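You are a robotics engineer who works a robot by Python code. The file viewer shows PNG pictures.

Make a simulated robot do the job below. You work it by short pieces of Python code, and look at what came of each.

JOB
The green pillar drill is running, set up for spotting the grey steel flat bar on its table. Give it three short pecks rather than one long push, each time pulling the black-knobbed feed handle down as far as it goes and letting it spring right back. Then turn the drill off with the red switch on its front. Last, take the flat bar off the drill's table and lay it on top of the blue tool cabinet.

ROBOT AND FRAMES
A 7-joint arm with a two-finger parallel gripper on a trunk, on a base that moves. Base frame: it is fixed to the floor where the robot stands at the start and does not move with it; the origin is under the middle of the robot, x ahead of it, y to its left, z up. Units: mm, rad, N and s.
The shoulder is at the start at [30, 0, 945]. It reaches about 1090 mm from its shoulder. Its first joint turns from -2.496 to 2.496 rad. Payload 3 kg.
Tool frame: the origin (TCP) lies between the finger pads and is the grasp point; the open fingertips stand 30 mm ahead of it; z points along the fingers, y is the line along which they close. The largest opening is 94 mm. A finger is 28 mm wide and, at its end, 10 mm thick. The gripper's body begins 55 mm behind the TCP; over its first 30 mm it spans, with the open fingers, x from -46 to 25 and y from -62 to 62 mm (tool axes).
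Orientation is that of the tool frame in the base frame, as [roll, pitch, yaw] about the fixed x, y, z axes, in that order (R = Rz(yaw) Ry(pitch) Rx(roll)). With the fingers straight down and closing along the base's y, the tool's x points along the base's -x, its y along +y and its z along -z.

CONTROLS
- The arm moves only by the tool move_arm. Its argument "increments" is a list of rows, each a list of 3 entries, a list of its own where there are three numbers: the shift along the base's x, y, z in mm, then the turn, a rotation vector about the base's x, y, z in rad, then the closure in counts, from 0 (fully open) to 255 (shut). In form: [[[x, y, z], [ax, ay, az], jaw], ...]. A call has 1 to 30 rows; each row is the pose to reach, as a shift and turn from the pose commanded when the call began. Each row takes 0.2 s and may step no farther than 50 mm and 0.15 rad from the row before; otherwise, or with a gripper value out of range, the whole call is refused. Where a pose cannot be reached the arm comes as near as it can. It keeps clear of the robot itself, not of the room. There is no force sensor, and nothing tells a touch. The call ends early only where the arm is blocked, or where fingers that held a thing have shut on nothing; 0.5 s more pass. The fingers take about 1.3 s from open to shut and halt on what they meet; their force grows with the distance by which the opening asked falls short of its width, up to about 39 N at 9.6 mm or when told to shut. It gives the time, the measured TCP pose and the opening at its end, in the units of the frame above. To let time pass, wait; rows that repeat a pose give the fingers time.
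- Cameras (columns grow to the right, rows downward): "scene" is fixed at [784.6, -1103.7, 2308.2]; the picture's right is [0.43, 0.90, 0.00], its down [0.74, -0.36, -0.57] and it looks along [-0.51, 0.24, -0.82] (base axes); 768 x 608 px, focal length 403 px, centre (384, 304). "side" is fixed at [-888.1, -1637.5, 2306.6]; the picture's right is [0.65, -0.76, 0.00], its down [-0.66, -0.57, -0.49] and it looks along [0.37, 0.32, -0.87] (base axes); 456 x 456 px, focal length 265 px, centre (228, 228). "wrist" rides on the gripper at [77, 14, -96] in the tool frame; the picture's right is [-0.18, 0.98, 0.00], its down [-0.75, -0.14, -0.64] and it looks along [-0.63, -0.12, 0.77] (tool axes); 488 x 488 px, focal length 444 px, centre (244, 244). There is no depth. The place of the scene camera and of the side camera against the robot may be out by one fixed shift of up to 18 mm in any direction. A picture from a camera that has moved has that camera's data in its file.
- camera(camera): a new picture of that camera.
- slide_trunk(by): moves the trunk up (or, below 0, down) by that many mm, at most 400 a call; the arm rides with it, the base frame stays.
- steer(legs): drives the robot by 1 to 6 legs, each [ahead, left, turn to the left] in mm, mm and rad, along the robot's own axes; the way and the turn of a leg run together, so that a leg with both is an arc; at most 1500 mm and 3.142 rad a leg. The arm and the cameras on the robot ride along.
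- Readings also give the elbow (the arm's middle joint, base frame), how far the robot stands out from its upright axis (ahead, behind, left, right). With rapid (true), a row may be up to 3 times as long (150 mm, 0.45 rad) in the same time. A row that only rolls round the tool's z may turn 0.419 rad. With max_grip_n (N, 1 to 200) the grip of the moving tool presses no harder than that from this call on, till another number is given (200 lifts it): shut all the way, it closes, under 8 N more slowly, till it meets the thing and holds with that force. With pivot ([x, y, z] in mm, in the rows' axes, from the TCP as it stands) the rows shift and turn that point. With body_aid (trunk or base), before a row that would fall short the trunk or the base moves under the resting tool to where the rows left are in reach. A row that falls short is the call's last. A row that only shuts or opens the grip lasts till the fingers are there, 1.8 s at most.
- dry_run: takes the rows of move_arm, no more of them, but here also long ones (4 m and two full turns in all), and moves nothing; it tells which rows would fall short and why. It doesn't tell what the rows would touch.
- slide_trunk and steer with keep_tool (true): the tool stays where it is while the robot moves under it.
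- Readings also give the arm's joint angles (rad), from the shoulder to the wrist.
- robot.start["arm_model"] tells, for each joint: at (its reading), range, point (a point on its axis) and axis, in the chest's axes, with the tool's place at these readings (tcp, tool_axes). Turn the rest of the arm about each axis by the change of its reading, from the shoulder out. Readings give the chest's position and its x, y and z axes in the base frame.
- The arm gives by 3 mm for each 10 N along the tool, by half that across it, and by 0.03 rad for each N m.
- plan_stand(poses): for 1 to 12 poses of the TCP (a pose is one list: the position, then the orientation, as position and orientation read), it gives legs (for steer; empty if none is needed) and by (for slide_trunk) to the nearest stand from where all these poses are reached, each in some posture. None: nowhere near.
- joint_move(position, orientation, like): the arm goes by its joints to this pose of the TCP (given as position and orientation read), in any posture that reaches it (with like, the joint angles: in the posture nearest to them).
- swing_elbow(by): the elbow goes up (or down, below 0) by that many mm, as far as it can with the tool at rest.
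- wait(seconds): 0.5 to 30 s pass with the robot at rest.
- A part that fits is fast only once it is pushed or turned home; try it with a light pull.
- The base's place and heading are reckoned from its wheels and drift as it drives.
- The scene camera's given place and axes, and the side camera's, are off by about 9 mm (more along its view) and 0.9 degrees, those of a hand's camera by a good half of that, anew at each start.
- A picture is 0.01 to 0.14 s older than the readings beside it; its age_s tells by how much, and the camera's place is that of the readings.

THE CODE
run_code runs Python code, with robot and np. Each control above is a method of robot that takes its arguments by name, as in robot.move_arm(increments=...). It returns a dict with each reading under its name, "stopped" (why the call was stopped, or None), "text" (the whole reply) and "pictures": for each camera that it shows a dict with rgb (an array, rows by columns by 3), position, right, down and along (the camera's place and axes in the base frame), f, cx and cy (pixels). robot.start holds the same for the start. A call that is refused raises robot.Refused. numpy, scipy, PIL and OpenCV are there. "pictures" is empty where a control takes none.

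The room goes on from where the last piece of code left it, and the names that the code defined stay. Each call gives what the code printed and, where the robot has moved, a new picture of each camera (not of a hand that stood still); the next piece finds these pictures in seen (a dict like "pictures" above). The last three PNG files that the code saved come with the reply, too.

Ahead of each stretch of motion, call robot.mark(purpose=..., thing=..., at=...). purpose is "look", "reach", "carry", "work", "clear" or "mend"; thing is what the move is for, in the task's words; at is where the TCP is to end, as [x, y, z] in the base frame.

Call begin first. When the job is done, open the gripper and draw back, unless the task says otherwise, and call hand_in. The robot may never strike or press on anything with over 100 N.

Request:
begin()

```text
The code runs in /workdir/runs/start0.
time_s: 0.0
position: [377.6, -348.8, 1227.0]
orientation: [3.14, -0.002, -3.14]
opening: 93.9
joint angles: [0.358, 0.12, 0.243, 0.216, -0.469, 0.614, -0.675]
elbow: [200.3, -202.1, 1470.8]
trunk travel left (down, up): [-37.0, 353.0]
robot x, y, heading: [1.0, -0.0, -0.002]
stands out: [447.0, 299.0, 250.0, 417.0]
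chest position: [1.0, -0.6, 1029.8]
chest axes: [[1.0, 0.0, -0.0015], [0.0, 1.0, 0.0014], [0.0015, -0.0014, 1.0]]
at 0 s; pictures: scene, wrist, side
```

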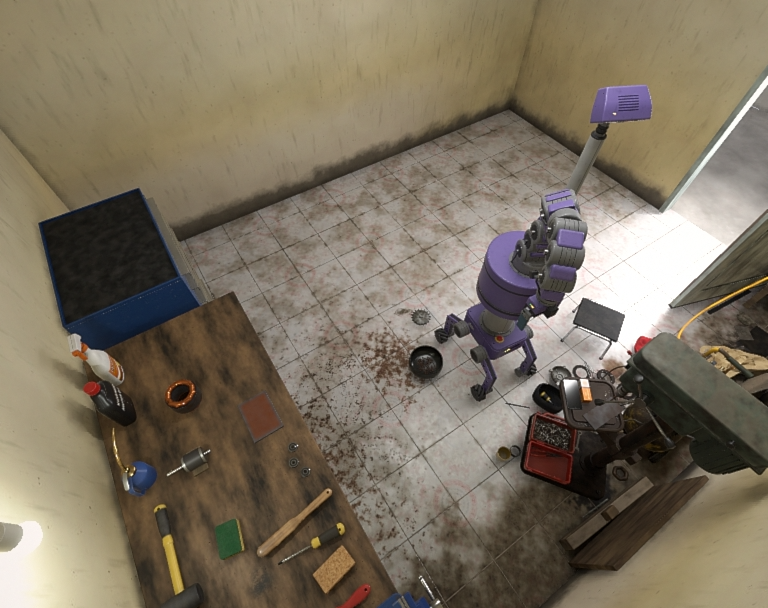

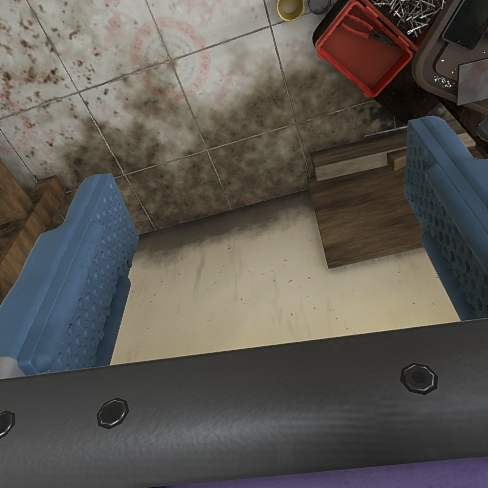

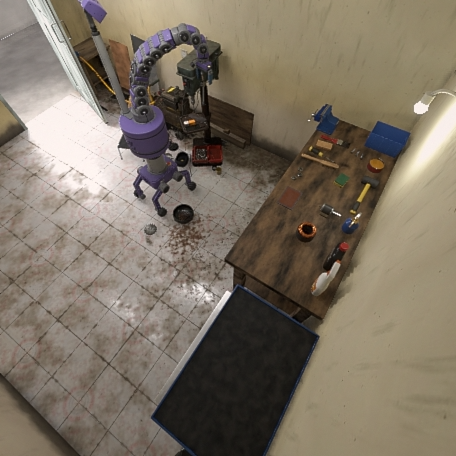

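```python
from PIL import Image
import numpy as np, pprint
s=robot.start
print({k:v for k,v in s.items() if k not in('pictures','text')})
for n,p in s['pictures'].items():
    print(n,{k:v for k,v in p.items() if k!='rgb'})
P0=s['pictures']
def crop(p,box,sc,name):
    im=Image.fromarray(np.asarray(p['rgb']).astype('uint8')).crop(box)
    im=im.resize((int(im.width*sc),int(im.height*sc)),Image.LANCZOS); im.save(name)
crop(P0['scene'],(500,300,768,540),4,'a.png')
crop(P0['side'],(120,10,280,190),6,'b.png')
```

```text
{'stopped': None, 'time_s': 0.0, 'position': [377.6, -348.8, 1227.0], 'orientation': [3.14, -0.002, -3.14], 'opening': 93.9, 'joint angles': [0.358, 0.12, 0.243, 0.216, -0.469, 0.614, -0.675], 'elbow': [200.3, -202.1, 1470.8], 'trunk travel left (down, up)': [-37.0, 353.0], 'robot x, y, heading': [1.0, -0.0, -0.002], 'stands out': [447.0, 299.0, 250.0, 417.0], 'chest position': [1.0, -0.6, 1029.8], 'chest axes': [[1.0, 0.0, -0.0015], [0.0, 1.0, 0.0014], [0.0015, -0.0014, 1.0]], 'arm_model': {'at': [0.35692, 0.11973, 0.2426, 0.21694, -0.47019, 0.61366, -0.67509], 'range': [[-2.46091, 2.46091], [-0.41888, 0.64577], [-0.62832, 0.62832], [-0.29671, 0.64577], [-2.86234, 2.86234], [-0.68068, 0.68068], [-3.00197, 3.00197]], 'point': [[28.6, 1.3, -84.1], [51.0, -6.9, 134.9], [89.4, -38.5, 260.8], [195.5, -202.9, 439.2], [246.8, -243.9, 457.5], [373.5, -345.4, 395.4], [373.6, -345.4, 335.4]], 'axis': [[0.0015, -0.0014, -1.0], [1.0483, 2.8109, -0.0024], [1.7554, -0.6553, -0.6993], [1.8482, 3.0884, 1.7453], [0.7518, -0.602, 0.2691], [1.8751, 2.3418, 0.0001], [0.002, -0.0015, -1.0]], 'slides': [False, False, False, False, False, False, False], 'tcp': [373.9, -345.7, 200.4], 'tool_axes': [[-1.0, 0.0001, -0.002], [0.0001, 1.0, -0.0015], [0.002, -0.0015, -1.0]]}}
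scene {'position': array([  784.6, -1103.7,  2308.2]), 'right': array([0.4321, 0.9018, 0.    ]), 'down': array([ 0.743 , -0.356 , -0.5667]), 'along': array([-0.5111,  0.2449, -0.8239]), 'f': 403.1, 'cx': 384.0, 'cy': 304.0, 'age_s': 0.05}
wrist {'position': array([ 301.7, -334.5, 1324.5]), 'right': array([ 1.832e-01,  9.831e-01, -1.000e-04]), 'down': array([ 0.7547, -0.1406,  0.6408]), 'along': array([ 0.6299, -0.1175, -0.7677]), 'f': 443.5, 'cx': 244.0, 'cy': 244.0, 'age_s': 0.041}
side {'position': array([ -888.1, -1637.5,  2306.6]), 'right': array([ 0.6502, -0.7598,  0.    ]), 'down': array([-0.6644, -0.5685, -0.4851]), 'along': array([ 0.3686,  0.3154, -0.8745]), 'f': 265.0, 'cx': 228.0, 'cy': 228.0, 'age_s': 0.074}
at 0 s; pictures: a.png, b.png
```

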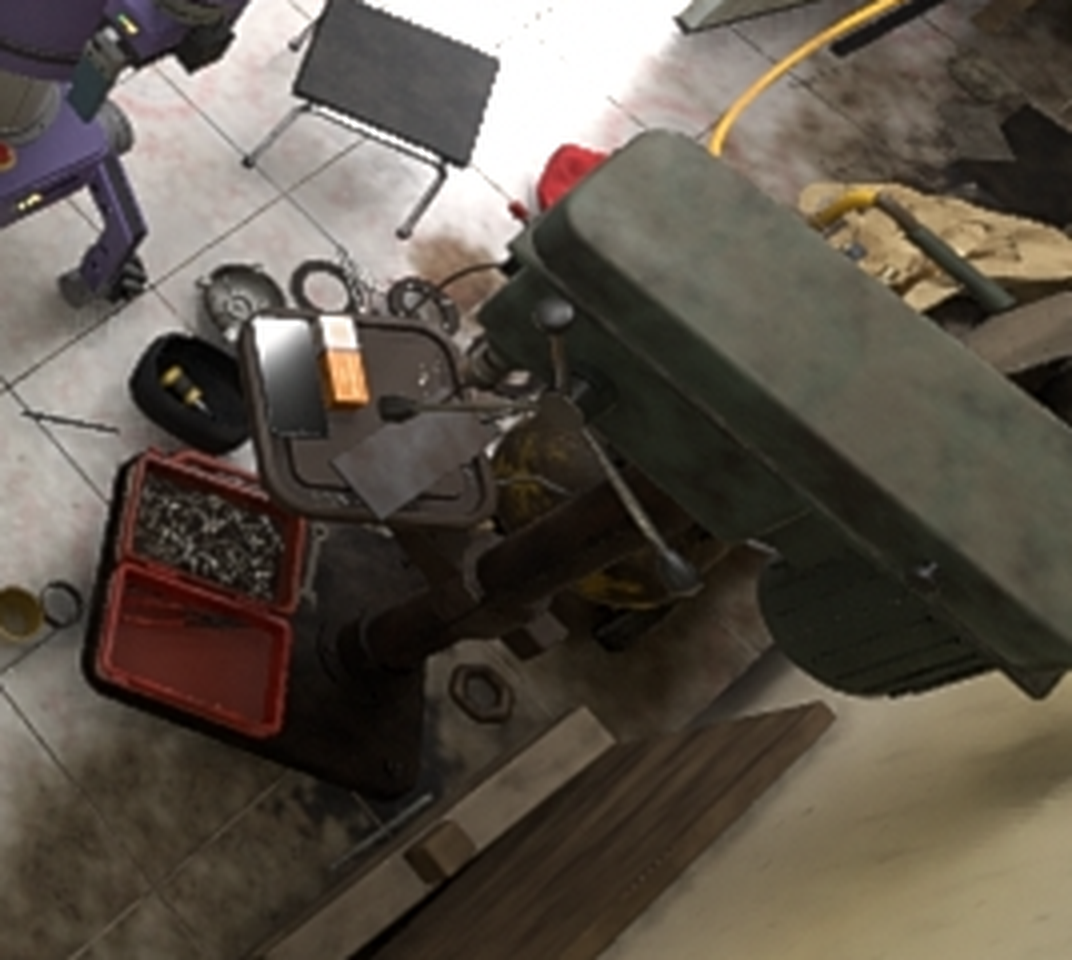

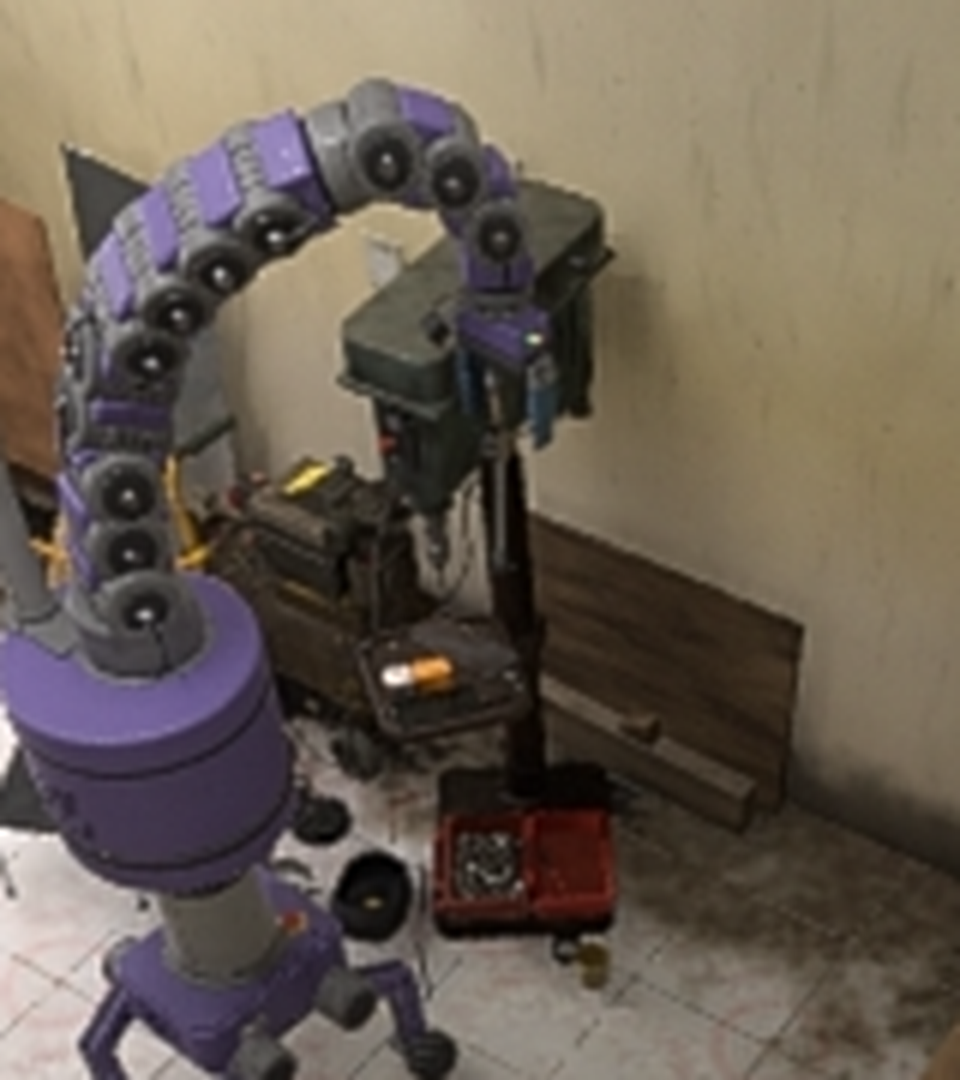

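```python
def ray(p,u,v):
    d=np.array(p['along'])+np.array(p['right'])*(u-p['cx'])/p['f']+np.array(p['down'])*(v-p['cy'])/p['f']
    return np.array(p['position'],float),d/np.linalg.norm(d)
def tri(*obs):
    A=np.zeros((3,3));b=np.zeros(3);rs=[]
    for p,u,v in obs:
        o,d=ray(p,u,v);M=np.eye(3)-np.outer(d,d);A+=M;b+=M@o;rs.append((o,M))
    x=np.linalg.solve(A,b)
    return x.round(1),[round(float(np.linalg.norm(M@(x-o))),1) for o,M in rs]
def onz(p,u,v,z):
    o,d=ray(p,u,v);return (o+d*(z-o[2])/d[2]).round(1)
def proj(p,X):
    r=np.array(X,float)-p['position'];z=r@p['along']
    return np.array([p['cx']+p['f']*(r@p['right'])/z,p['cy']+p['f']*(r@p['down'])/z]).round(1)
def avg(cam,n=6):
    ps=[robot.camera(camera=cam)['pictures'][cam] for i in range(n)]
    p=dict(ps[-1]);p['rgb']=np.mean([np.asarray(q['rgb'],float) for q in ps],0).round().astype('uint8');return p
from PIL import ImageDraw
def crop(p,box,sc,name,gamma=1.0,step=10,pts=None):
    a=np.asarray(p['rgb']).astype(float)/255
    a=(a**gamma*255).astype('uint8')
    im=Image.fromarray(a).crop(box)
    im=im.resize((int(im.width*sc),int(im.height*sc)),Image.BICUBIC)
    d=ImageDraw.Draw(im)
    for u in range(-(-box[0]//step)*step,box[2],step):
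        x=(u-box[0])*sc;d.line([(x,0),(x,8)],fill='cyan');d.text((x+2,8),str(u),fill='cyan')
    for v in range(-(-box[1]//step)*step,box[3],step):
        y=(v-box[1])*sc;d.line([(0,y),(8,y)],fill='cyan');d.text((10,y-4),str(v),fill='cyan')
    if pts is not None:
        for X in pts:
            u,v=proj(p,X);x=(u-box[0])*sc;y=(v-box[1])*sc
            d.ellipse([x-3,y-3,x+3,y+3],outline='lime')
    im.save(name)
SC=avg('scene');SD=avg('side')
crop(SC,(550,335,690,460),8,'a.png',0.65)
crop(SD,(165,55,235,145),12,'b.png',0.65)
print(tri((SC,629.3,352.5),(SD,184.7,83.8)))
print(tri((SC,586,390),(SD,190,122)))
```

```text
(array([536.1,  71.5, 912.7]), [0.5, 0.5])
(array([527.9,  67.7, 526. ]), [0.2, 0.2])
at 7 s; pictures: a.png, b.png
```

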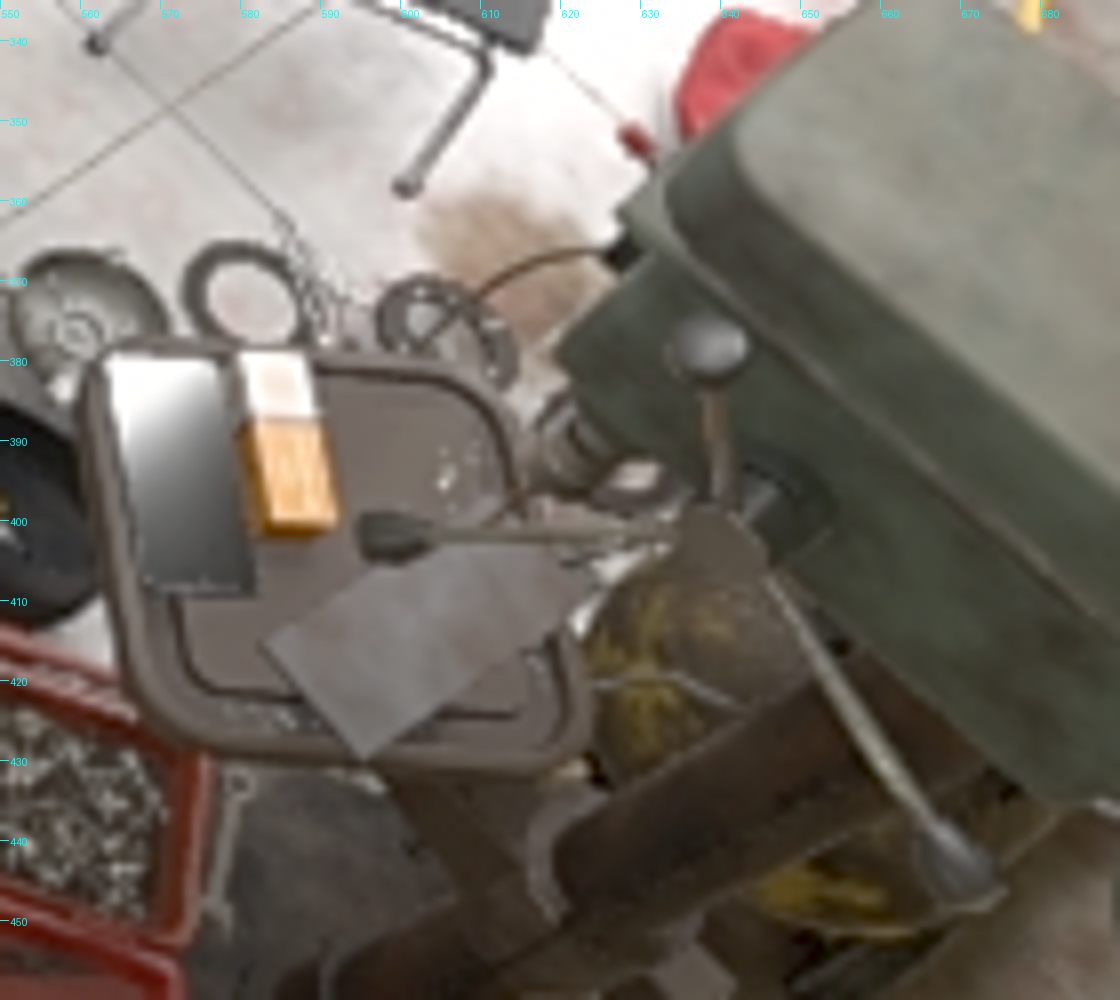

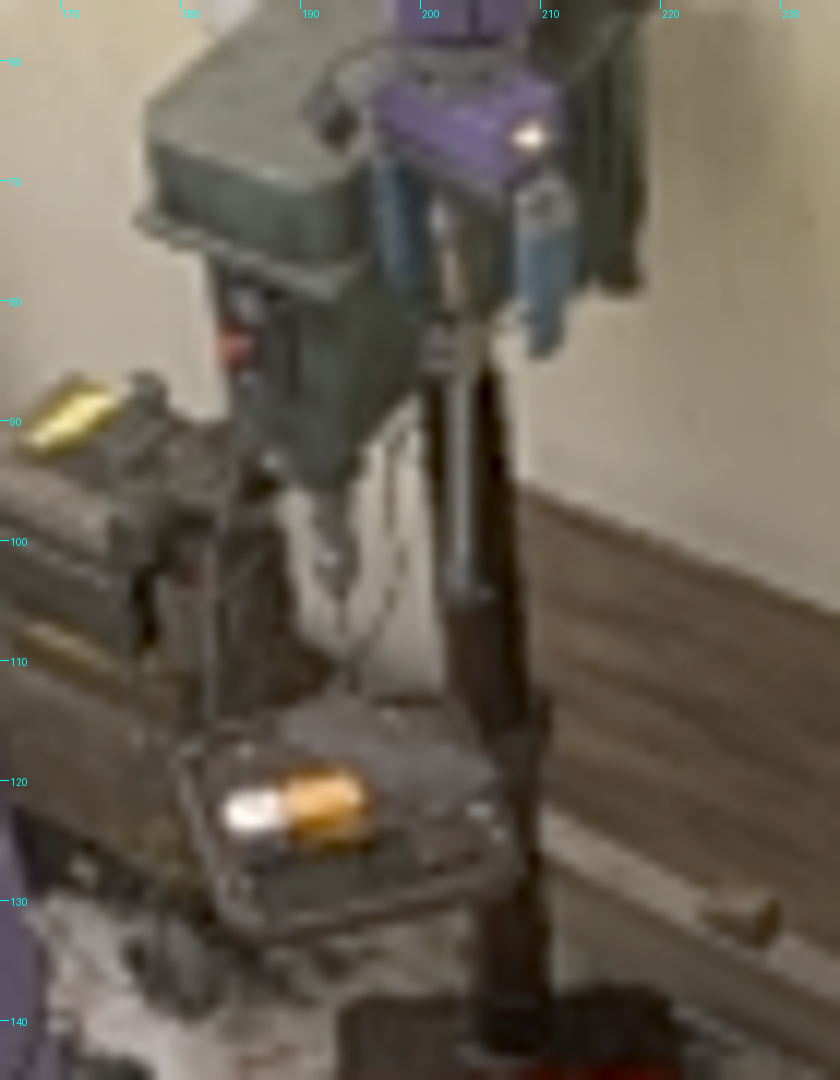

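```python
print('topknob',tri((SC,638.7,378.3),(SD,202.2,73)))
print('lowknob',tri((SC,599,401.7),(SD,203.5,103.5)))
print('hub',tri((SC,639.5,403),(SD,204,84)))
print('chuck',tri((SC,620,393),(SD,193,102)))
print('cover corner',tri((SC,643,352),(SD,191,70.5)))
for z in (490,510):
  print(z,'bar',[onz(SC,u,v,z) for u,v in[(583,415.5),(595.8,429.8),(624,409),(612,398)]])
  print('table',[onz(SC,u,v,z) for u,v in[(560,378),(566,430),(624,431),(614,379)]])
  print('table SD',[onz(SD,u,v,z) for u,v in[(179.5,117),(185,134),(209,128),(203,113)]])
  print('phone',[onz(SC,u,v,z) for u,v in[(563,379.5),(577,380),(582,409),(568,408.5)]])
  print('bar SD',[onz(SD,u,v,z) for u,v in[(188,115.5),(192,113.5),(206.5,119),(203,122.5)]])
print('cab',tri((SC,139,189),(SD,152,417)),tri((SC,184,279),(SD,237,286)),tri((SC,64,326),(SD,319,337)))
crop(SC,(20,170,260,360),4,'a.png',0.7,20)
crop(SC,(390,160,660,480),3.5,'b.png',0.7,20)
crop(P0['wrist'],(300,0,488,150),6,'c.png',0.7,20)
```

```text
topknob (array([ 641.8,  -48. , 1003.2]), [2.1, 2.1])
lowknob (array([619.4, -54.5, 735.4]), [2.3, 2.3])
hub (array([ 7.009e+02, -2.000e-01,  8.577e+02]), [4.6, 4.6])
chuck (array([622.4,  90.3, 681.1]), [3.1, 3.1])
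cover corner (array([ 576.9,   16.7, 1030.2]), [0.5, 0.5])
490 bar [array([613.5,  -6.8, 490. ]), array([6.898e+02, 3.000e-01, 4.900e+02]), array([671.8, 185.9, 490. ]), array([606.9, 174.2, 490. ])]
table [array([420.1,  19.6, 490. ]), array([ 632.5, -121.5,  490. ]), array([748.8, 110.9, 490. ]), array([537.5, 252.5, 490. ])]
table SD [array([540.4, 236.7, 490. ]), array([401.8,  18.5, 490. ]), array([ 616.5, -102.1,  490. ]), array([741.4,  96.5, 490. ])]
phone [array([432.6,  27.6, 490. ]), array([464. ,  87.1, 490. ]), array([587.5,  10.1, 490. ]), array([557.5, -46.9, 490. ])]
bar SD [array([613.2, 186.9, 490. ]), array([662. , 177.3, 490. ]), array([697.5,   6.6, 490. ]), array([636.3,  -2.1, 490. ])]
510 bar [array([615.4, -18.9, 510. ]), array([690.8, -11.9, 510. ]), array([673. , 171.7, 510. ]), array([608.9, 160.2, 510. ])]
table [array([424.1,   7.2, 510. ]), array([ 634.1, -132.3,  510. ]), array([749.2,  97.5, 510. ]), array([540.2, 237.6, 510. ])]
table SD [array([524.7, 216. , 510. ]), array([3.876e+02, 3.000e-01, 5.100e+02]), array([ 600., -119.,  510.]), array([723.4,  77.4, 510. ])]
phone [array([436.5,  15.1, 510. ]), array([467.5,  74. , 510. ]), array([589.7,  -2.2, 510. ]), array([560. , -58.6, 510. ])]
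bar SD [array([596.6, 166.8, 510. ]), array([644.9, 157.4, 510. ]), array([680. , -11.5, 510. ]), array([619.5, -20.1, 510. ])]
cab (array([-1204.3, -1504.1,   974.4]), [6.5, 6.5]) (array([ -547.3, -1411.8,   947.9]), [3.3, 3.3]) (array([ -489.6, -1865.9,   969.8]), [5.3, 5.3])
at 7 s; pictures: a.png, b.png, c.png
```

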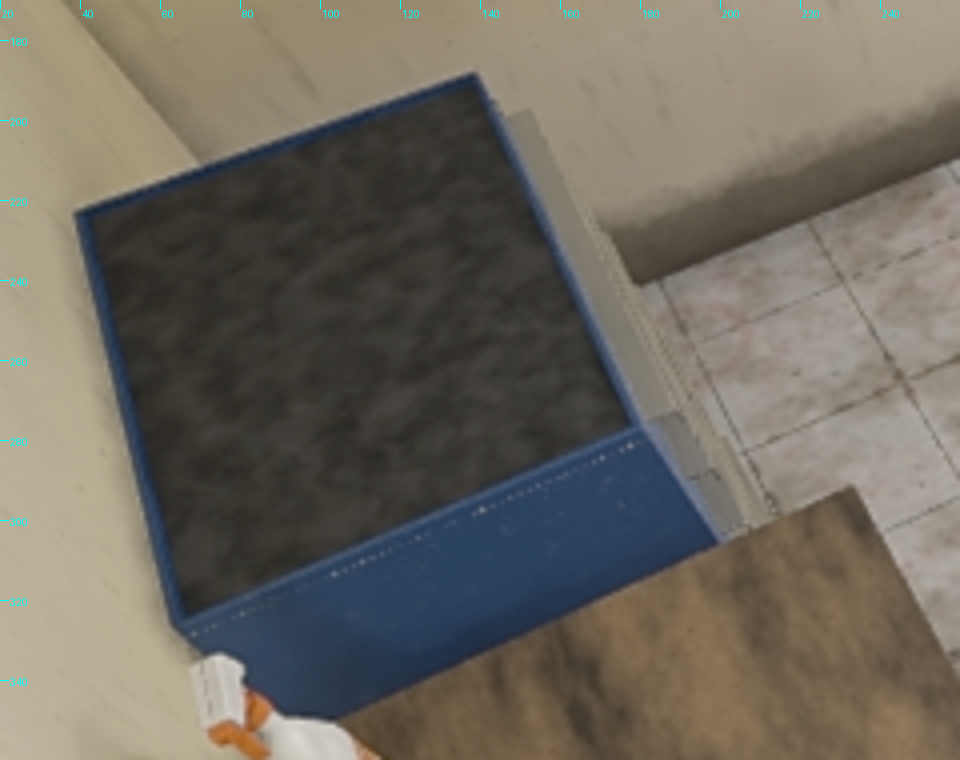

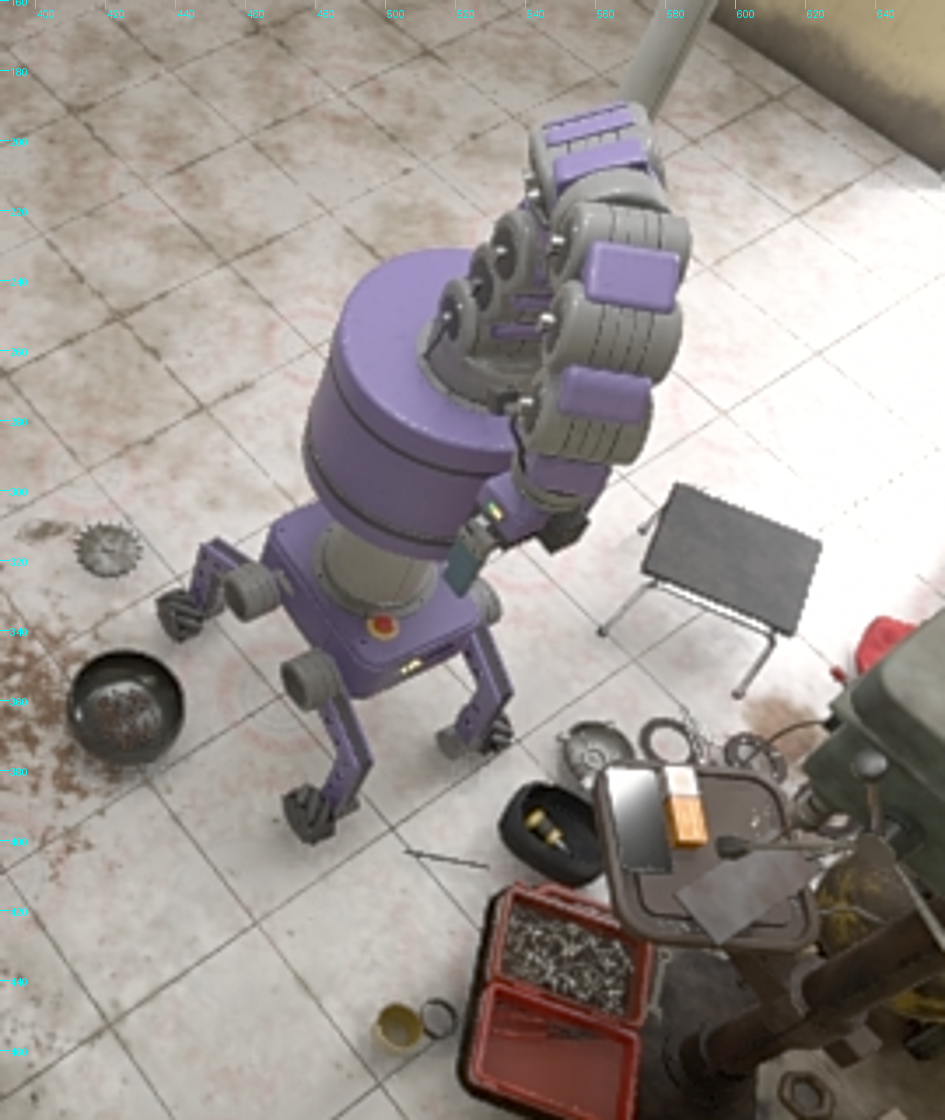

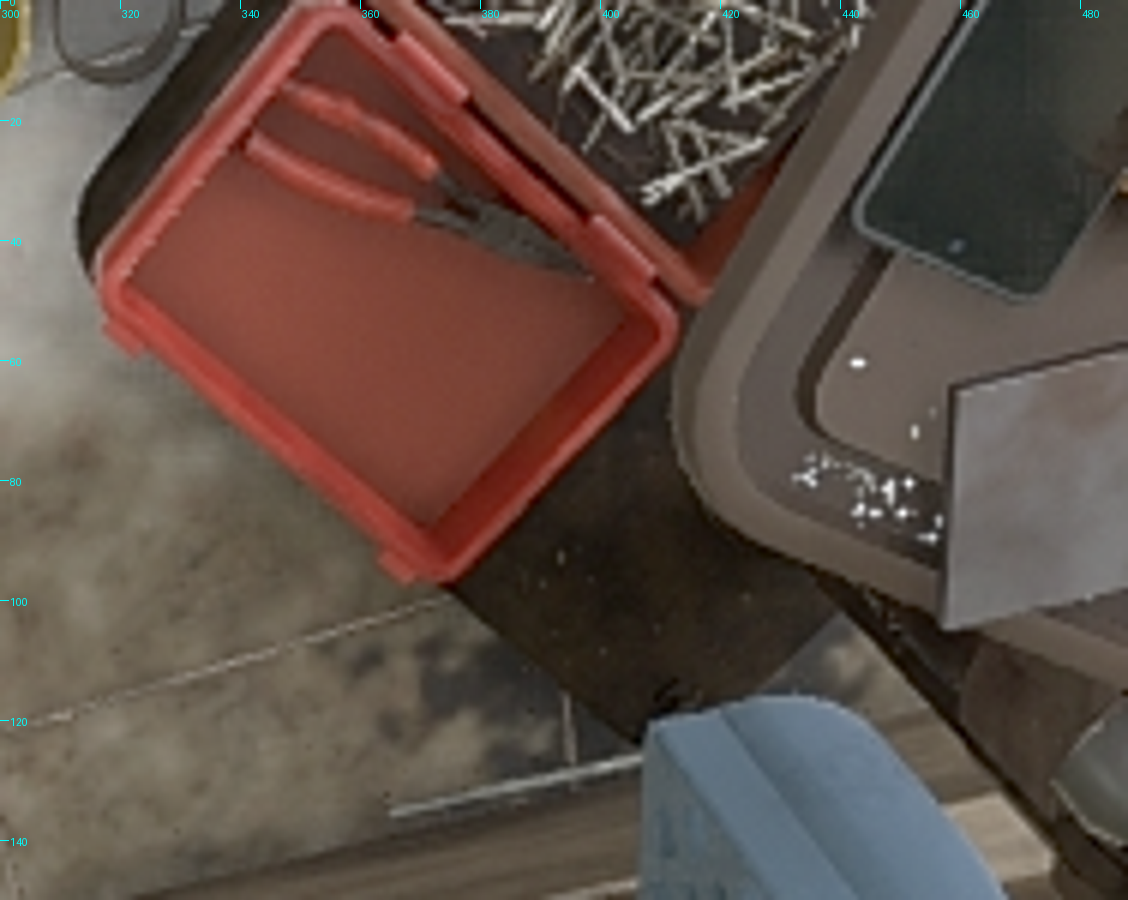

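```python
W0=P0['wrist']
crop(SC,(610,320,768,490),6,'a.png',0.6)
print('bar c1',tri((SC,583,415.5),(W0,459,64.5)))
print('bar c2',tri((SC,595.8,429.8),(W0,457.5,105)))
print('lowknob',tri((SC,599,401.7),(W0,486,128)), proj(W0,[619.4,-54.5,735.4]))
print('cup',tri((SC,503.6,453),(W0,290,6)), tri((SC,503.6,453),(SD,218.7,169.5)))
print('gripper', proj(SC,s['position']),proj(SD,s['position']))
crop(SD,(165,30,235,100),14,'b.png',0.65)
crop(SC,(495,270,585,345),10,'c.png',0.6,pts=[[377.6,-348.8-47,1197],[377.6,-348.8+47,1197],[377.6,-348.8,1227]])
```

```text
bar c1 (array([619.2, -19. , 525.1]), [8.2, 8.2])
bar c2 (array([693.8, -13.5, 527.3]), [7.9, 7.9])
lowknob (array([623. , -63.2, 754.7]), [5.8, 5.8]) [482.8 117.2]
cup (array([ 561.7, -277.8,   95.5]), [13.4, 13.4]) (array([ 549.1, -275.5,   67.1]), [2.2, 2.2])
gripper [542.5 317.1] [205.2  74.9]
at 7 s; pictures: a.png, b.png, c.png
```

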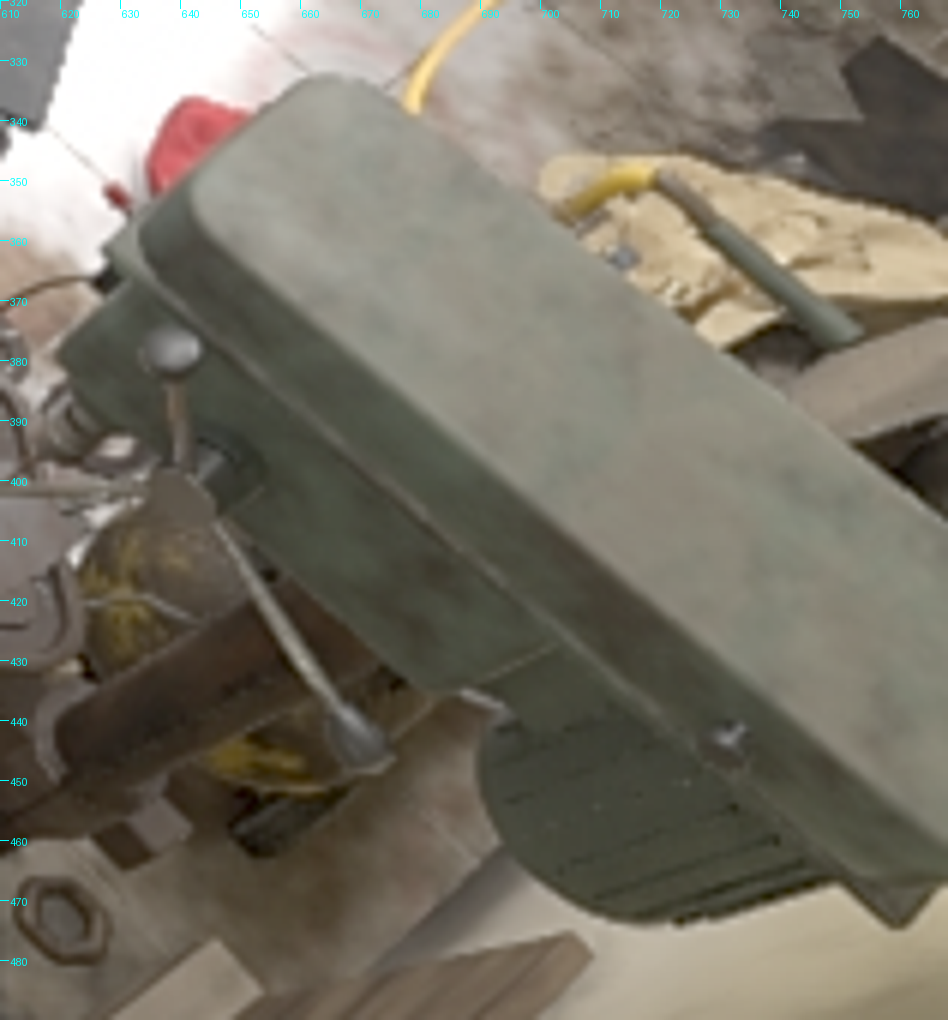

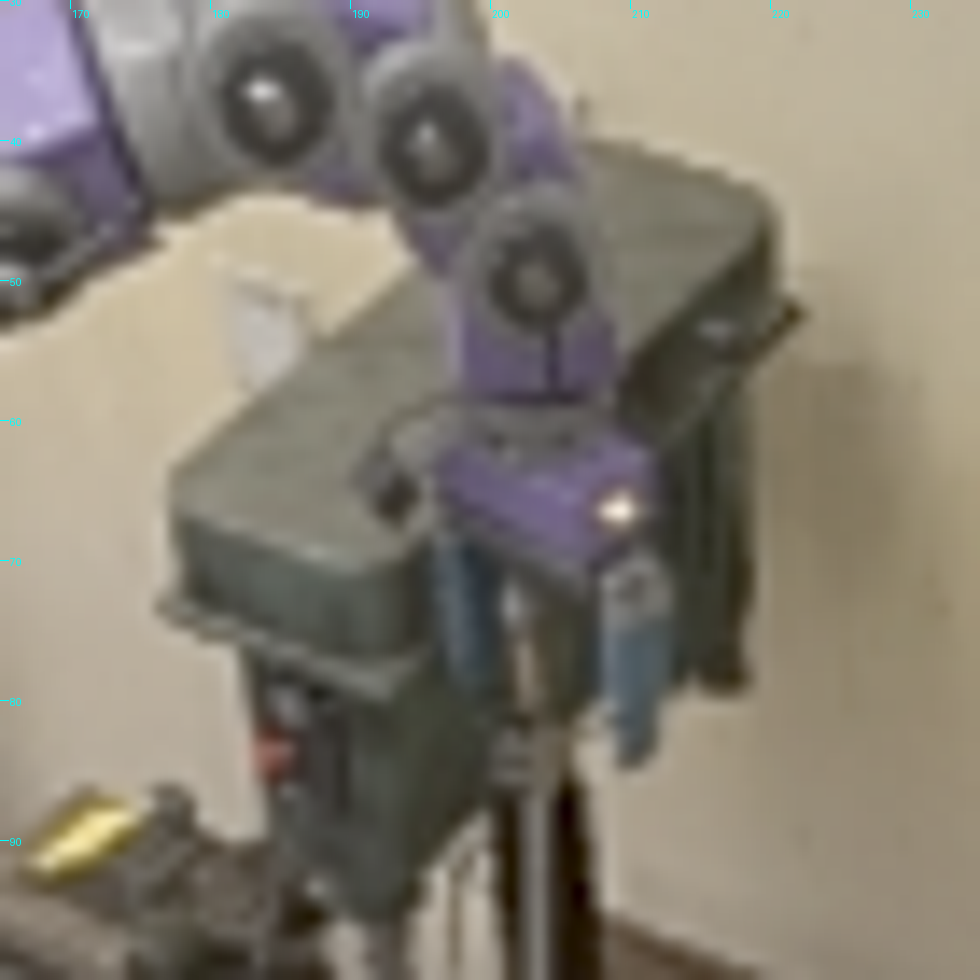

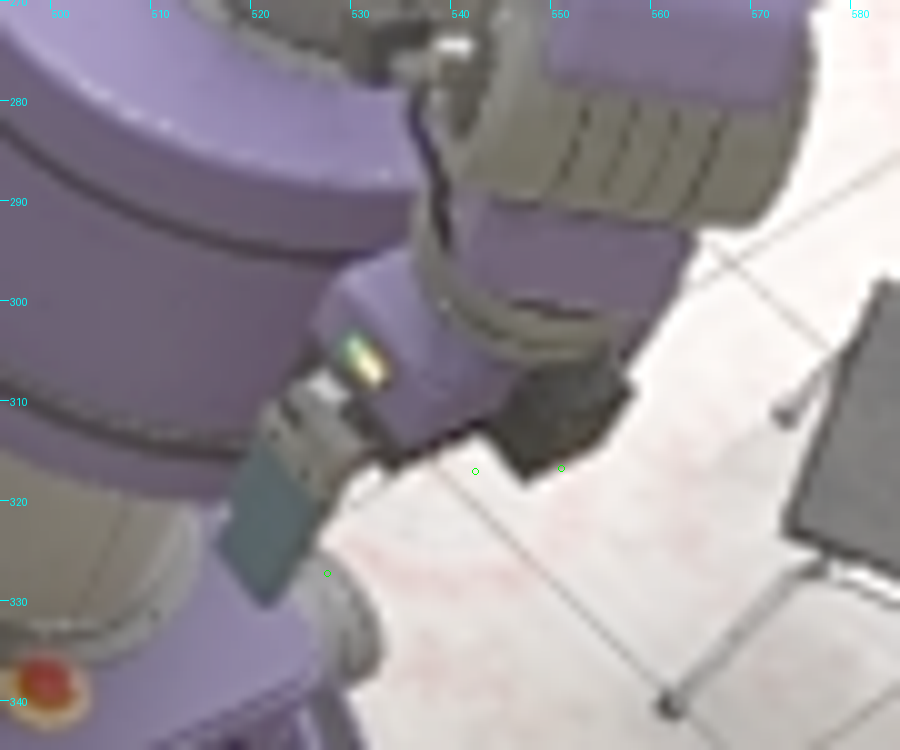

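```python
a=onz(SC,648,362,1030);b=onz(SC,768,457,1030);print(a,b,np.degrees(np.arctan2(*(b-a)[[1,0]])))
a=onz(SC,678,339,1030);b=onz(SC,768,407,1030);print(a,b,np.degrees(np.arctan2(*(b-a)[[1,0]])))
print('rim corners',tri((SC,760,475),(SD,222.5,52)),tri((SC,631,360),(SD,192.5,80)))
from scipy.optimize import least_squares
from scipy.spatial.transform import Rotation as Rot
def pr(p,X):
    r=np.array(X,float)-p['position'];z=r@p['along']
    return np.array([p['cx']+p['f']*(r@p['right'])/z,p['cy']+p['f']*(r@p['down'])/z])
def kn(x,k):
    C=x[:3];f=-np.array([np.cos(x[3]),np.sin(x[3]),0]);th=x[5]-k*2*np.pi/3
    return C+x[4]*(f*np.cos(th)+np.array([0,0,1])*np.sin(th))
def res(x):
    return np.r_[pr(SC,kn(x,0))-[638.7,378.3],pr(SC,kn(x,1))-[599,401.7],pr(SC,kn(x,2))-[670,444],pr(SD,kn(x,0))-[202,73],pr(SD,kn(x,1))-[203.5,103.5]]
r=least_squares(res,[700,-20,860,0.45,155,1.1]);print(r.x,r.fun.round(1),[kn(r.x,k).round() for k in range(3)])
print(robot.dry_run(increments=[[[200,250,-150],[0,0,0],0]])['text'])
```

```text
[ 613.5    3.5 1030. ] [1009.2   88.2 1030. ] 12.081901399123794
[ 592.2  172.5 1030. ] [ 903.9  233.  1030. ] 10.984351561192756
rim corners (array([1045.9,   80.9,  964. ]), [2.8, 2.8]) (array([571.9,  10.2, 958. ]), [4.0, 4.0])
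[ 7.07635830e+02 -3.99716157e+01  8.61876101e+02  1.59478607e-01
  1.56319728e+02  1.13247121e+00] [-0.  -0.1  0.2 -0.3  0.1  0.   0.7  0.3  0.2  0.4] [array([ 642.,  -51., 1003.]), array([619., -54., 734.]), array([861., -15., 849.])]
every row is in reach
at 10 s; pictures: scene, wrist, side
```

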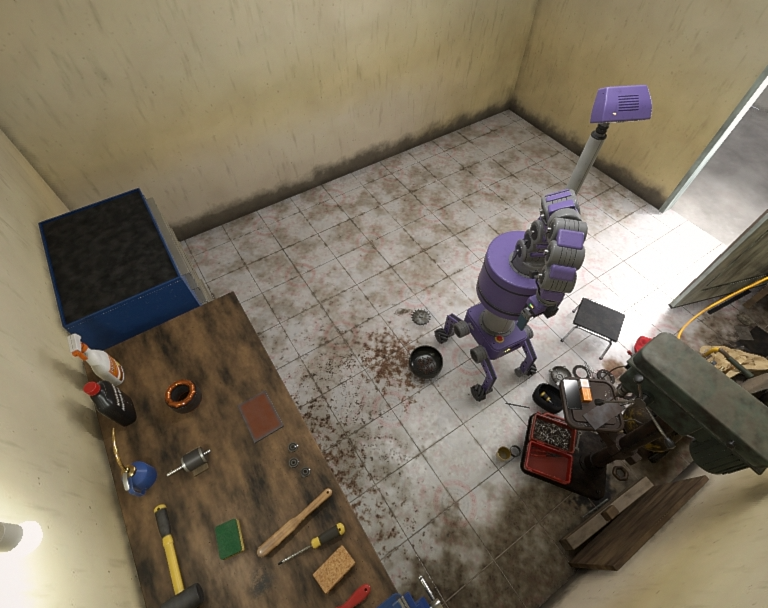

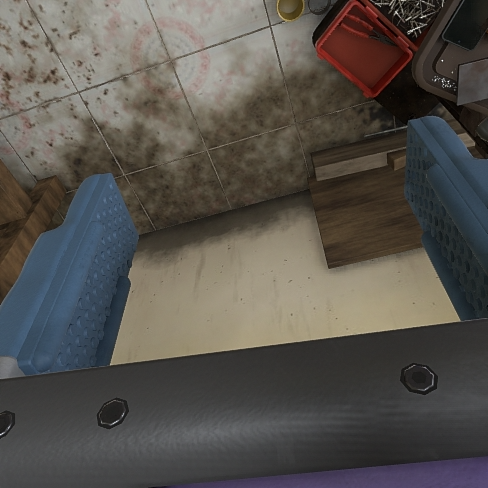

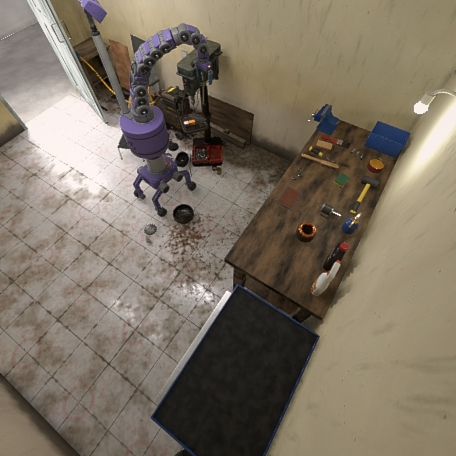

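```python
am=s['arm_model']
def Rx(a):c,s_=np.cos(a),np.sin(a);return np.array([[1,0,0],[0,c,-s_],[0,s_,c]])
def Ry(a):c,s_=np.cos(a),np.sin(a);return np.array([[c,0,s_],[0,1,0],[-s_,0,c]])
def Rz(a):c,s_=np.cos(a),np.sin(a);return np.array([[c,-s_,0],[s_,c,0],[0,0,1]])
def fk(q,L,full=False):
    p=np.array([28.6,1.3,-84.1]);R=Rz(-q[0]);pts=[p.copy()];key=[p.copy()]
    def adv(d):
        nonlocal p
        p=p+R[:,2]*d;pts.append(p.copy())
    adv(L[0]);R=R@Ry(q[1]);adv(L[1]);R=R@Ry(q[1]);adv(L[1]);R=R@Ry(q[1]);key.append(p)
    adv(L[2]);R=R@Rx(q[2]);adv(L[3]);R=R@Rx(q[2]);key.append(p)
    adv(L[4]);R=R@Ry(q[3])
    for i in range(3):adv(L[5]);R=R@Ry(q[3])
    key.append(p);adv(L[6]);key.append(p);R=R@Rz(q[4])
    adv(L[7]);R=R@Ry(q[5])
    for i in range(2):adv(L[8]);R=R@Ry(q[5])
    key.append(p);adv(60);key.append(p);R=R@Rz(q[6]+L[9]);adv(135)
    return (p,R,np.array(key),np.array(pts)) if full else (p,R)
def res(L):
    p,R,key,_=fk(am['at'],L,True)
    T=Rot.from_rotvec([L[10],L[11],0]).as_matrix();S=key[0]
    return np.r_[(((key-S)@T.T+S)-np.array(am['point'])).ravel(),T@(p-S)+S-am['tcp'],100*((T@R).T-np.array(am['tool_axes'])).ravel()]
r=least_squares(res,[80,66,60,66,60,66,68,60,60,0,0,0]);LL=r.x;print(LL.round(3),np.abs(r.fun).max())
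RNG=np.array(am['range'])
def ik(P,R,q0,chest=np.array([1,-0.6,1029.8]),hd=0.0):
    Pc=Rz(-hd)@(np.array(P)-chest);Rc=Rz(-hd)@R;q0=np.array(q0)
    def f(q):
        p,Rr=fk(q,LL);return np.r_[p-Pc,300*Rot.from_matrix(Rr@Rc.T).as_rotvec(),0.5*(q-q0)*[1,3,2,4,1,3,1]]
    r=least_squares(f,np.clip(q0,RNG[:,0]+1e-4,RNG[:,1]-1e-4),bounds=(RNG[:,0],RNG[:,1]),max_nfev=60)
    return r.x,np.linalg.norm(r.fun[:6])
psi=np.radians(11);A=np.array([np.cos(psi),np.sin(psi),0]);Lf=np.array([-np.sin(psi),np.cos(psi),0]);Z=np.array([0,0,1.])
C=np.array([707,-39,862.]);RK=156
def knob(e,r=None):
    e=np.radians(e);return C+(r or RK)*(-A*np.cos(e)+Z*np.sin(e))
def tool(phi,side=0):
    phi=np.radians(phi);z=A*np.cos(phi)-Z*np.sin(phi);y=Lf;R=np.c_[np.cross(y,z),y,z]
    return R@Rx(-np.radians(side))
q0=np.array(am['at'])
for bx in (0,-150):
  for e in (65,30,0,-30):
    print(bx,e,[(phi,round(ik(knob(e),tool(phi,12),q0,np.array([bx,0,1030.]))[1])) for phi in (90,75,60,45,30,15,0)])
```

```text
[ 8.5137e+01  6.8121e+01  6.8545e+01  6.7808e+01  6.8232e+01  6.8166e+01
  6.8173e+01  6.0854e+01  6.8236e+01  0.0000e+00 -1.0000e-03 -2.0000e-03] 0.0604190708012311
0 65 [(90, 0), (75, 0), (60, 0), (45, 0), (30, 0), (15, 0), (0, 0)]
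0 30 [(90, 0), (75, 0), (60, 0), (45, 0), (30, 0), (15, 0), (0, 0)]
0 0 [(90, 0), (75, 0), (60, 0), (45, 0), (30, 0), (15, 0), (0, 0)]
0 -30 [(90, 0), (75, 0), (60, 0), (45, 0), (30, 0), (15, 0), (0, 0)]
-150 65 [(90, 51), (75, 5), (60, 0), (45, 0), (30, 0), (15, 0), (0, 0)]
-150 30 [(90, 0), (75, 0), (60, 0), (45, 0), (30, 0), (15, 0), (0, 0)]
-150 0 [(90, 0), (75, 0), (60, 0), (45, 0), (30, 0), (15, 0), (0, 0)]
-150 -30 [(90, 0), (75, 0), (60, 0), (45, 0), (30, 0), (15, 0), (0, 0)]
at 10 s; pictures: none, as the robot has not moved
```

```python
from scipy.spatial.transform import Slerp
from scipy.interpolate import CubicSpline
def meas(r): return np.array(r['position'],float),Rot.from_euler('xyz',r['orientation']).as_matrix()
cP,cR=meas(s);cJ=0
def rows_of(poses):
    return [[[round(float(v),2) for v in (np.array(P)-cP)],[round(float(v),4) for v in Rot.from_matrix(R@cR.T).as_rotvec()],int(round(j))] for P,R,j in poses]
def send(poses,**kw):
    global cP,cR,cJ,last
    r=robot.move_arm(increments=rows_of(poses),**kw);last=r
    if r['stopped']:
        print('STOPPED',r['text']);cP,cR=meas(r);cJ=poses[-1][2]
    else:
        cP,cR,cJ=np.array(poses[-1][0],float),poses[-1][1],poses[-1][2]
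    P,R=meas(r)
    print('t',r['time_s'],'P',P,'err',(P-cP).round(1),Rot.from_matrix(R@cR.T).as_rotvec().round(3),'open',r['opening'],'q',r['joint angles'])
    return r
def path(wps,vl=36,va=0.11,start=None):
    # smooth path through waypoints (P,R,jaw), eased at both ends
    W=[start or (cP,cR,cJ)]+list(wps)
    d=[max(np.linalg.norm(np.array(b[0])-a[0])/vl,Rot.from_matrix(b[1]@a[1].T).magnitude()/va,1e-3) for a,b in zip(W,W[1:])]
    t=np.r_[0,np.cumsum(d)];T=t[-1]
    from scipy.interpolate import PchipInterpolator
    fp=PchipInterpolator(t,np.array([w[0] for w in W],float));fr=Slerp(t,Rot.from_matrix([w[1] for w in W]))
    n=max(2,int(np.ceil(T+1.5)));w=np.array([min(1,(i+1)/2.5,(n-i)/2.5) for i in range(n)]);tt=np.minimum(np.cumsum(w)/w.sum()*T,T)
    return [(fp(x),fr(x).as_matrix(),np.interp(x,t,[w[2] for w in W])) for x in tt]
def go(wps,vl=36,va=0.11,**kw): return send(path(wps,vl,va),**kw)
def wcam(P,R):
    Rs=meas(s)[1];M=R@Rs.T
    return dict(position=np.array(P)+M@(W0['position']-meas(s)[0]),right=M@W0['right'],down=M@W0['down'],along=M@W0['along'],f=W0['f'],cx=244,cy=244)
P1=np.array([480,-150,1150.]);R1=Rz(np.radians(20))@tool(85,5)
w=wcam(P1,R1)
for n,X in dict(top=knob(65),low=knob(-55),hub=[701,0,858],sw=[536,71,913],bar=[650,90,500],barfar=[640,180,500]).items():print(n,proj(w,X))
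pp=path([(P1,R1,0)]);print(len(pp),robot.dry_run(increments=rows_of(pp))['text'])
robot.mark(purpose='reach',thing='black-knobbed feed handle',at=[642,-51,1003])
r=send(pp)
W1=avg('wrist',3)
crop(W1,(0,0,488,360),2.5,'a.png',0.7,20)
```

```text
top [267.9 277.6]
low [241.1  99.3]
hub [271.5 224.9]
sw [424.4 148.3]
bar [300.4  78.2]
barfar [347.6  88.5]
9 every row is in reach
t 14.9 P [ 479.8 -148.  1152.1] err [-0.2  2.   2.1] [ 0.    -0.002 -0.004] open 93.9 q [0.098, 0.101, 0.225, 0.326, -0.305, 0.501, -0.763]
at 16 s; pictures: scene, wrist, side, a.png
```

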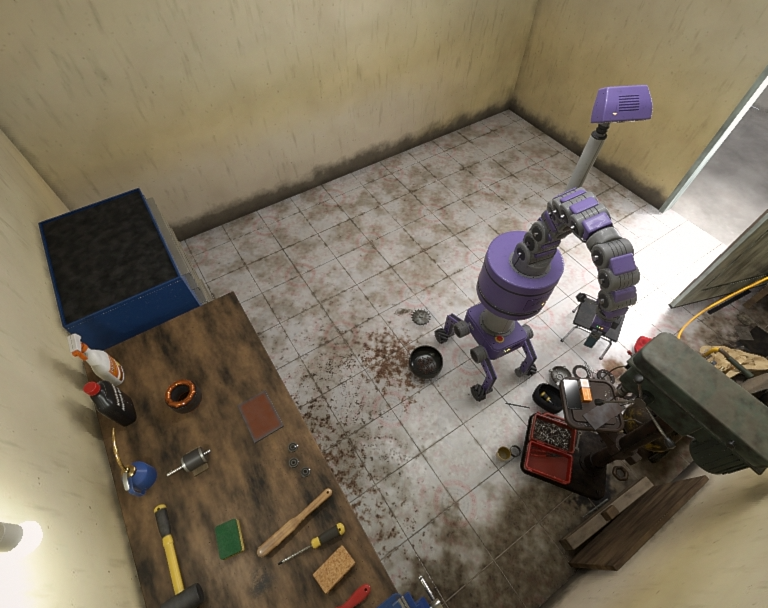

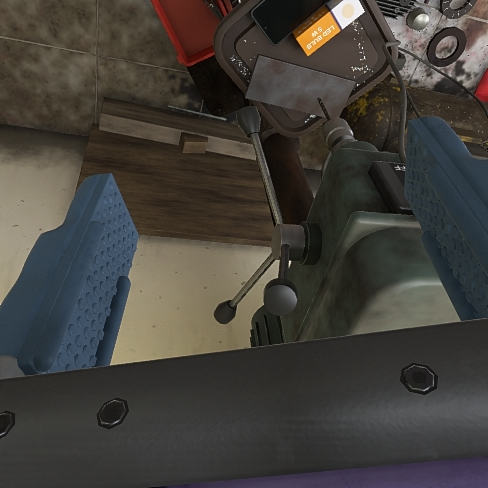

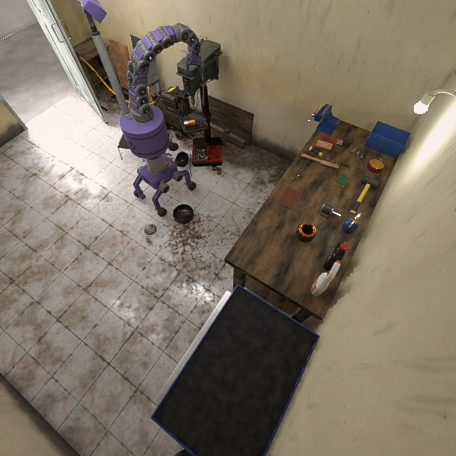

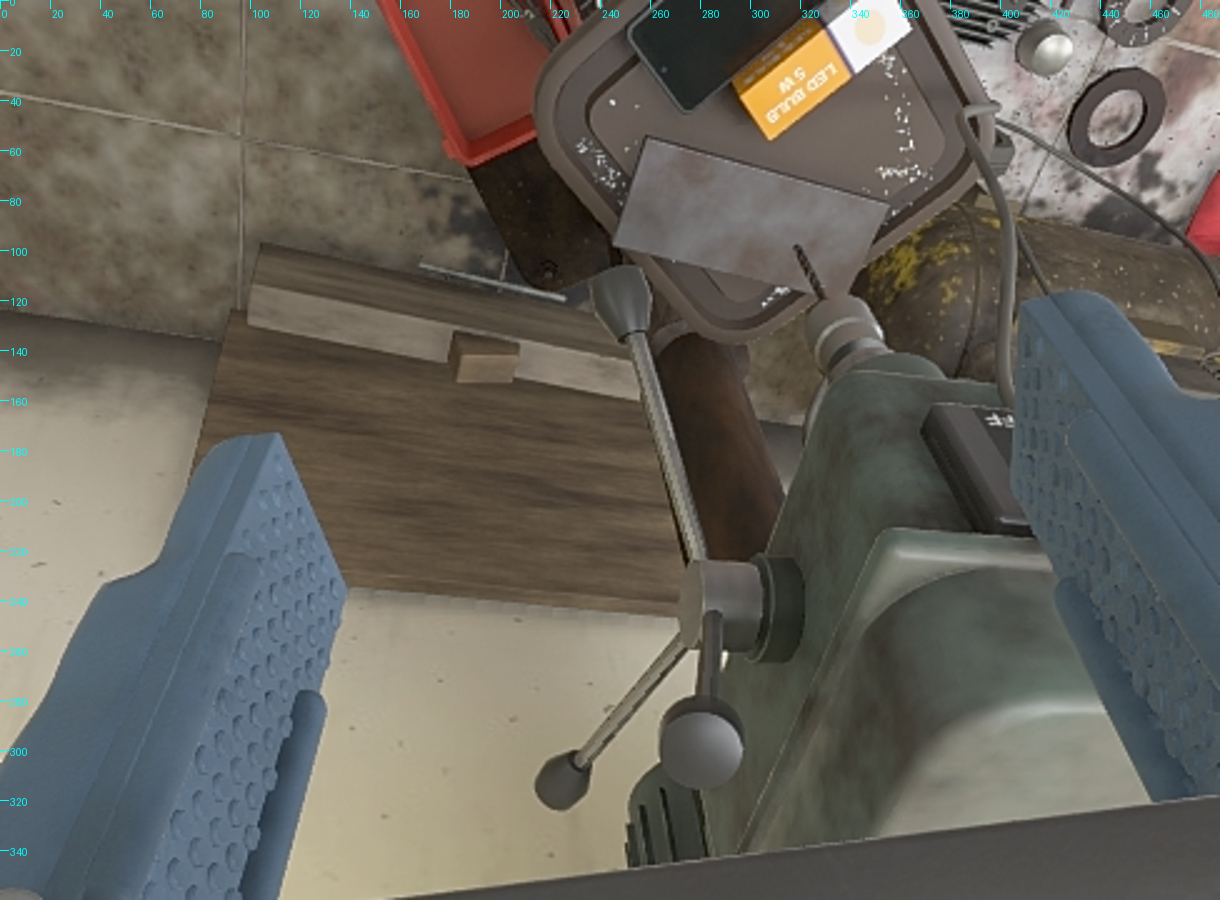

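```python
SD1=avg('side');SC1=avg('scene');r1=r
K=tri((W1,280.5,296.5),(SC,638.7,378.3),(SD,202,73));print(K)
K=K[0]
R2=tool(55,14);P2=K-R2[:,2]*95
w=wcam(P2,R2)
for n,X in dict(top=K,low=knob(-55),back=knob(185),hub=[711,0,868],sw=[536,71,913]).items():print(n,proj(w,X))
print(P2,w['position'])
pp=path([(P2,R2,60)]);print(len(pp),robot.dry_run(increments=rows_of(pp))['text'])
r2=send(pp)
W2=avg('wrist',3)
crop(W2,(0,0,488,360),2.5,'a.png',0.7,20)
crop(SD1,(165,55,235,145),12,'b.png',0.65)
```

```text
(array([ 643.6,  -45.5, 1008.9]), [11.7, 7.7, 5.5])
top [244.   99.5]
low [  85.1 -334.6]
back [194.6  97.9]
hub [228.6 -16.3]
sw [ 531.  -380.7]
[ 596.08549289  -78.1486226  1084.40787414] [ 481.55453168 -109.98928018 1121.01909441]
8 every row is in reach
t 26.6 P [ 594.1  -78.1 1084.7] err [-2.   0.   0.3] [ 0.003  0.002 -0.003] open 73.0 q [0.054, 0.117, 0.363, 0.414, -0.178, 0.227, -0.62]
at 28 s; pictures: scene, wrist, side, a.png, b.png
```

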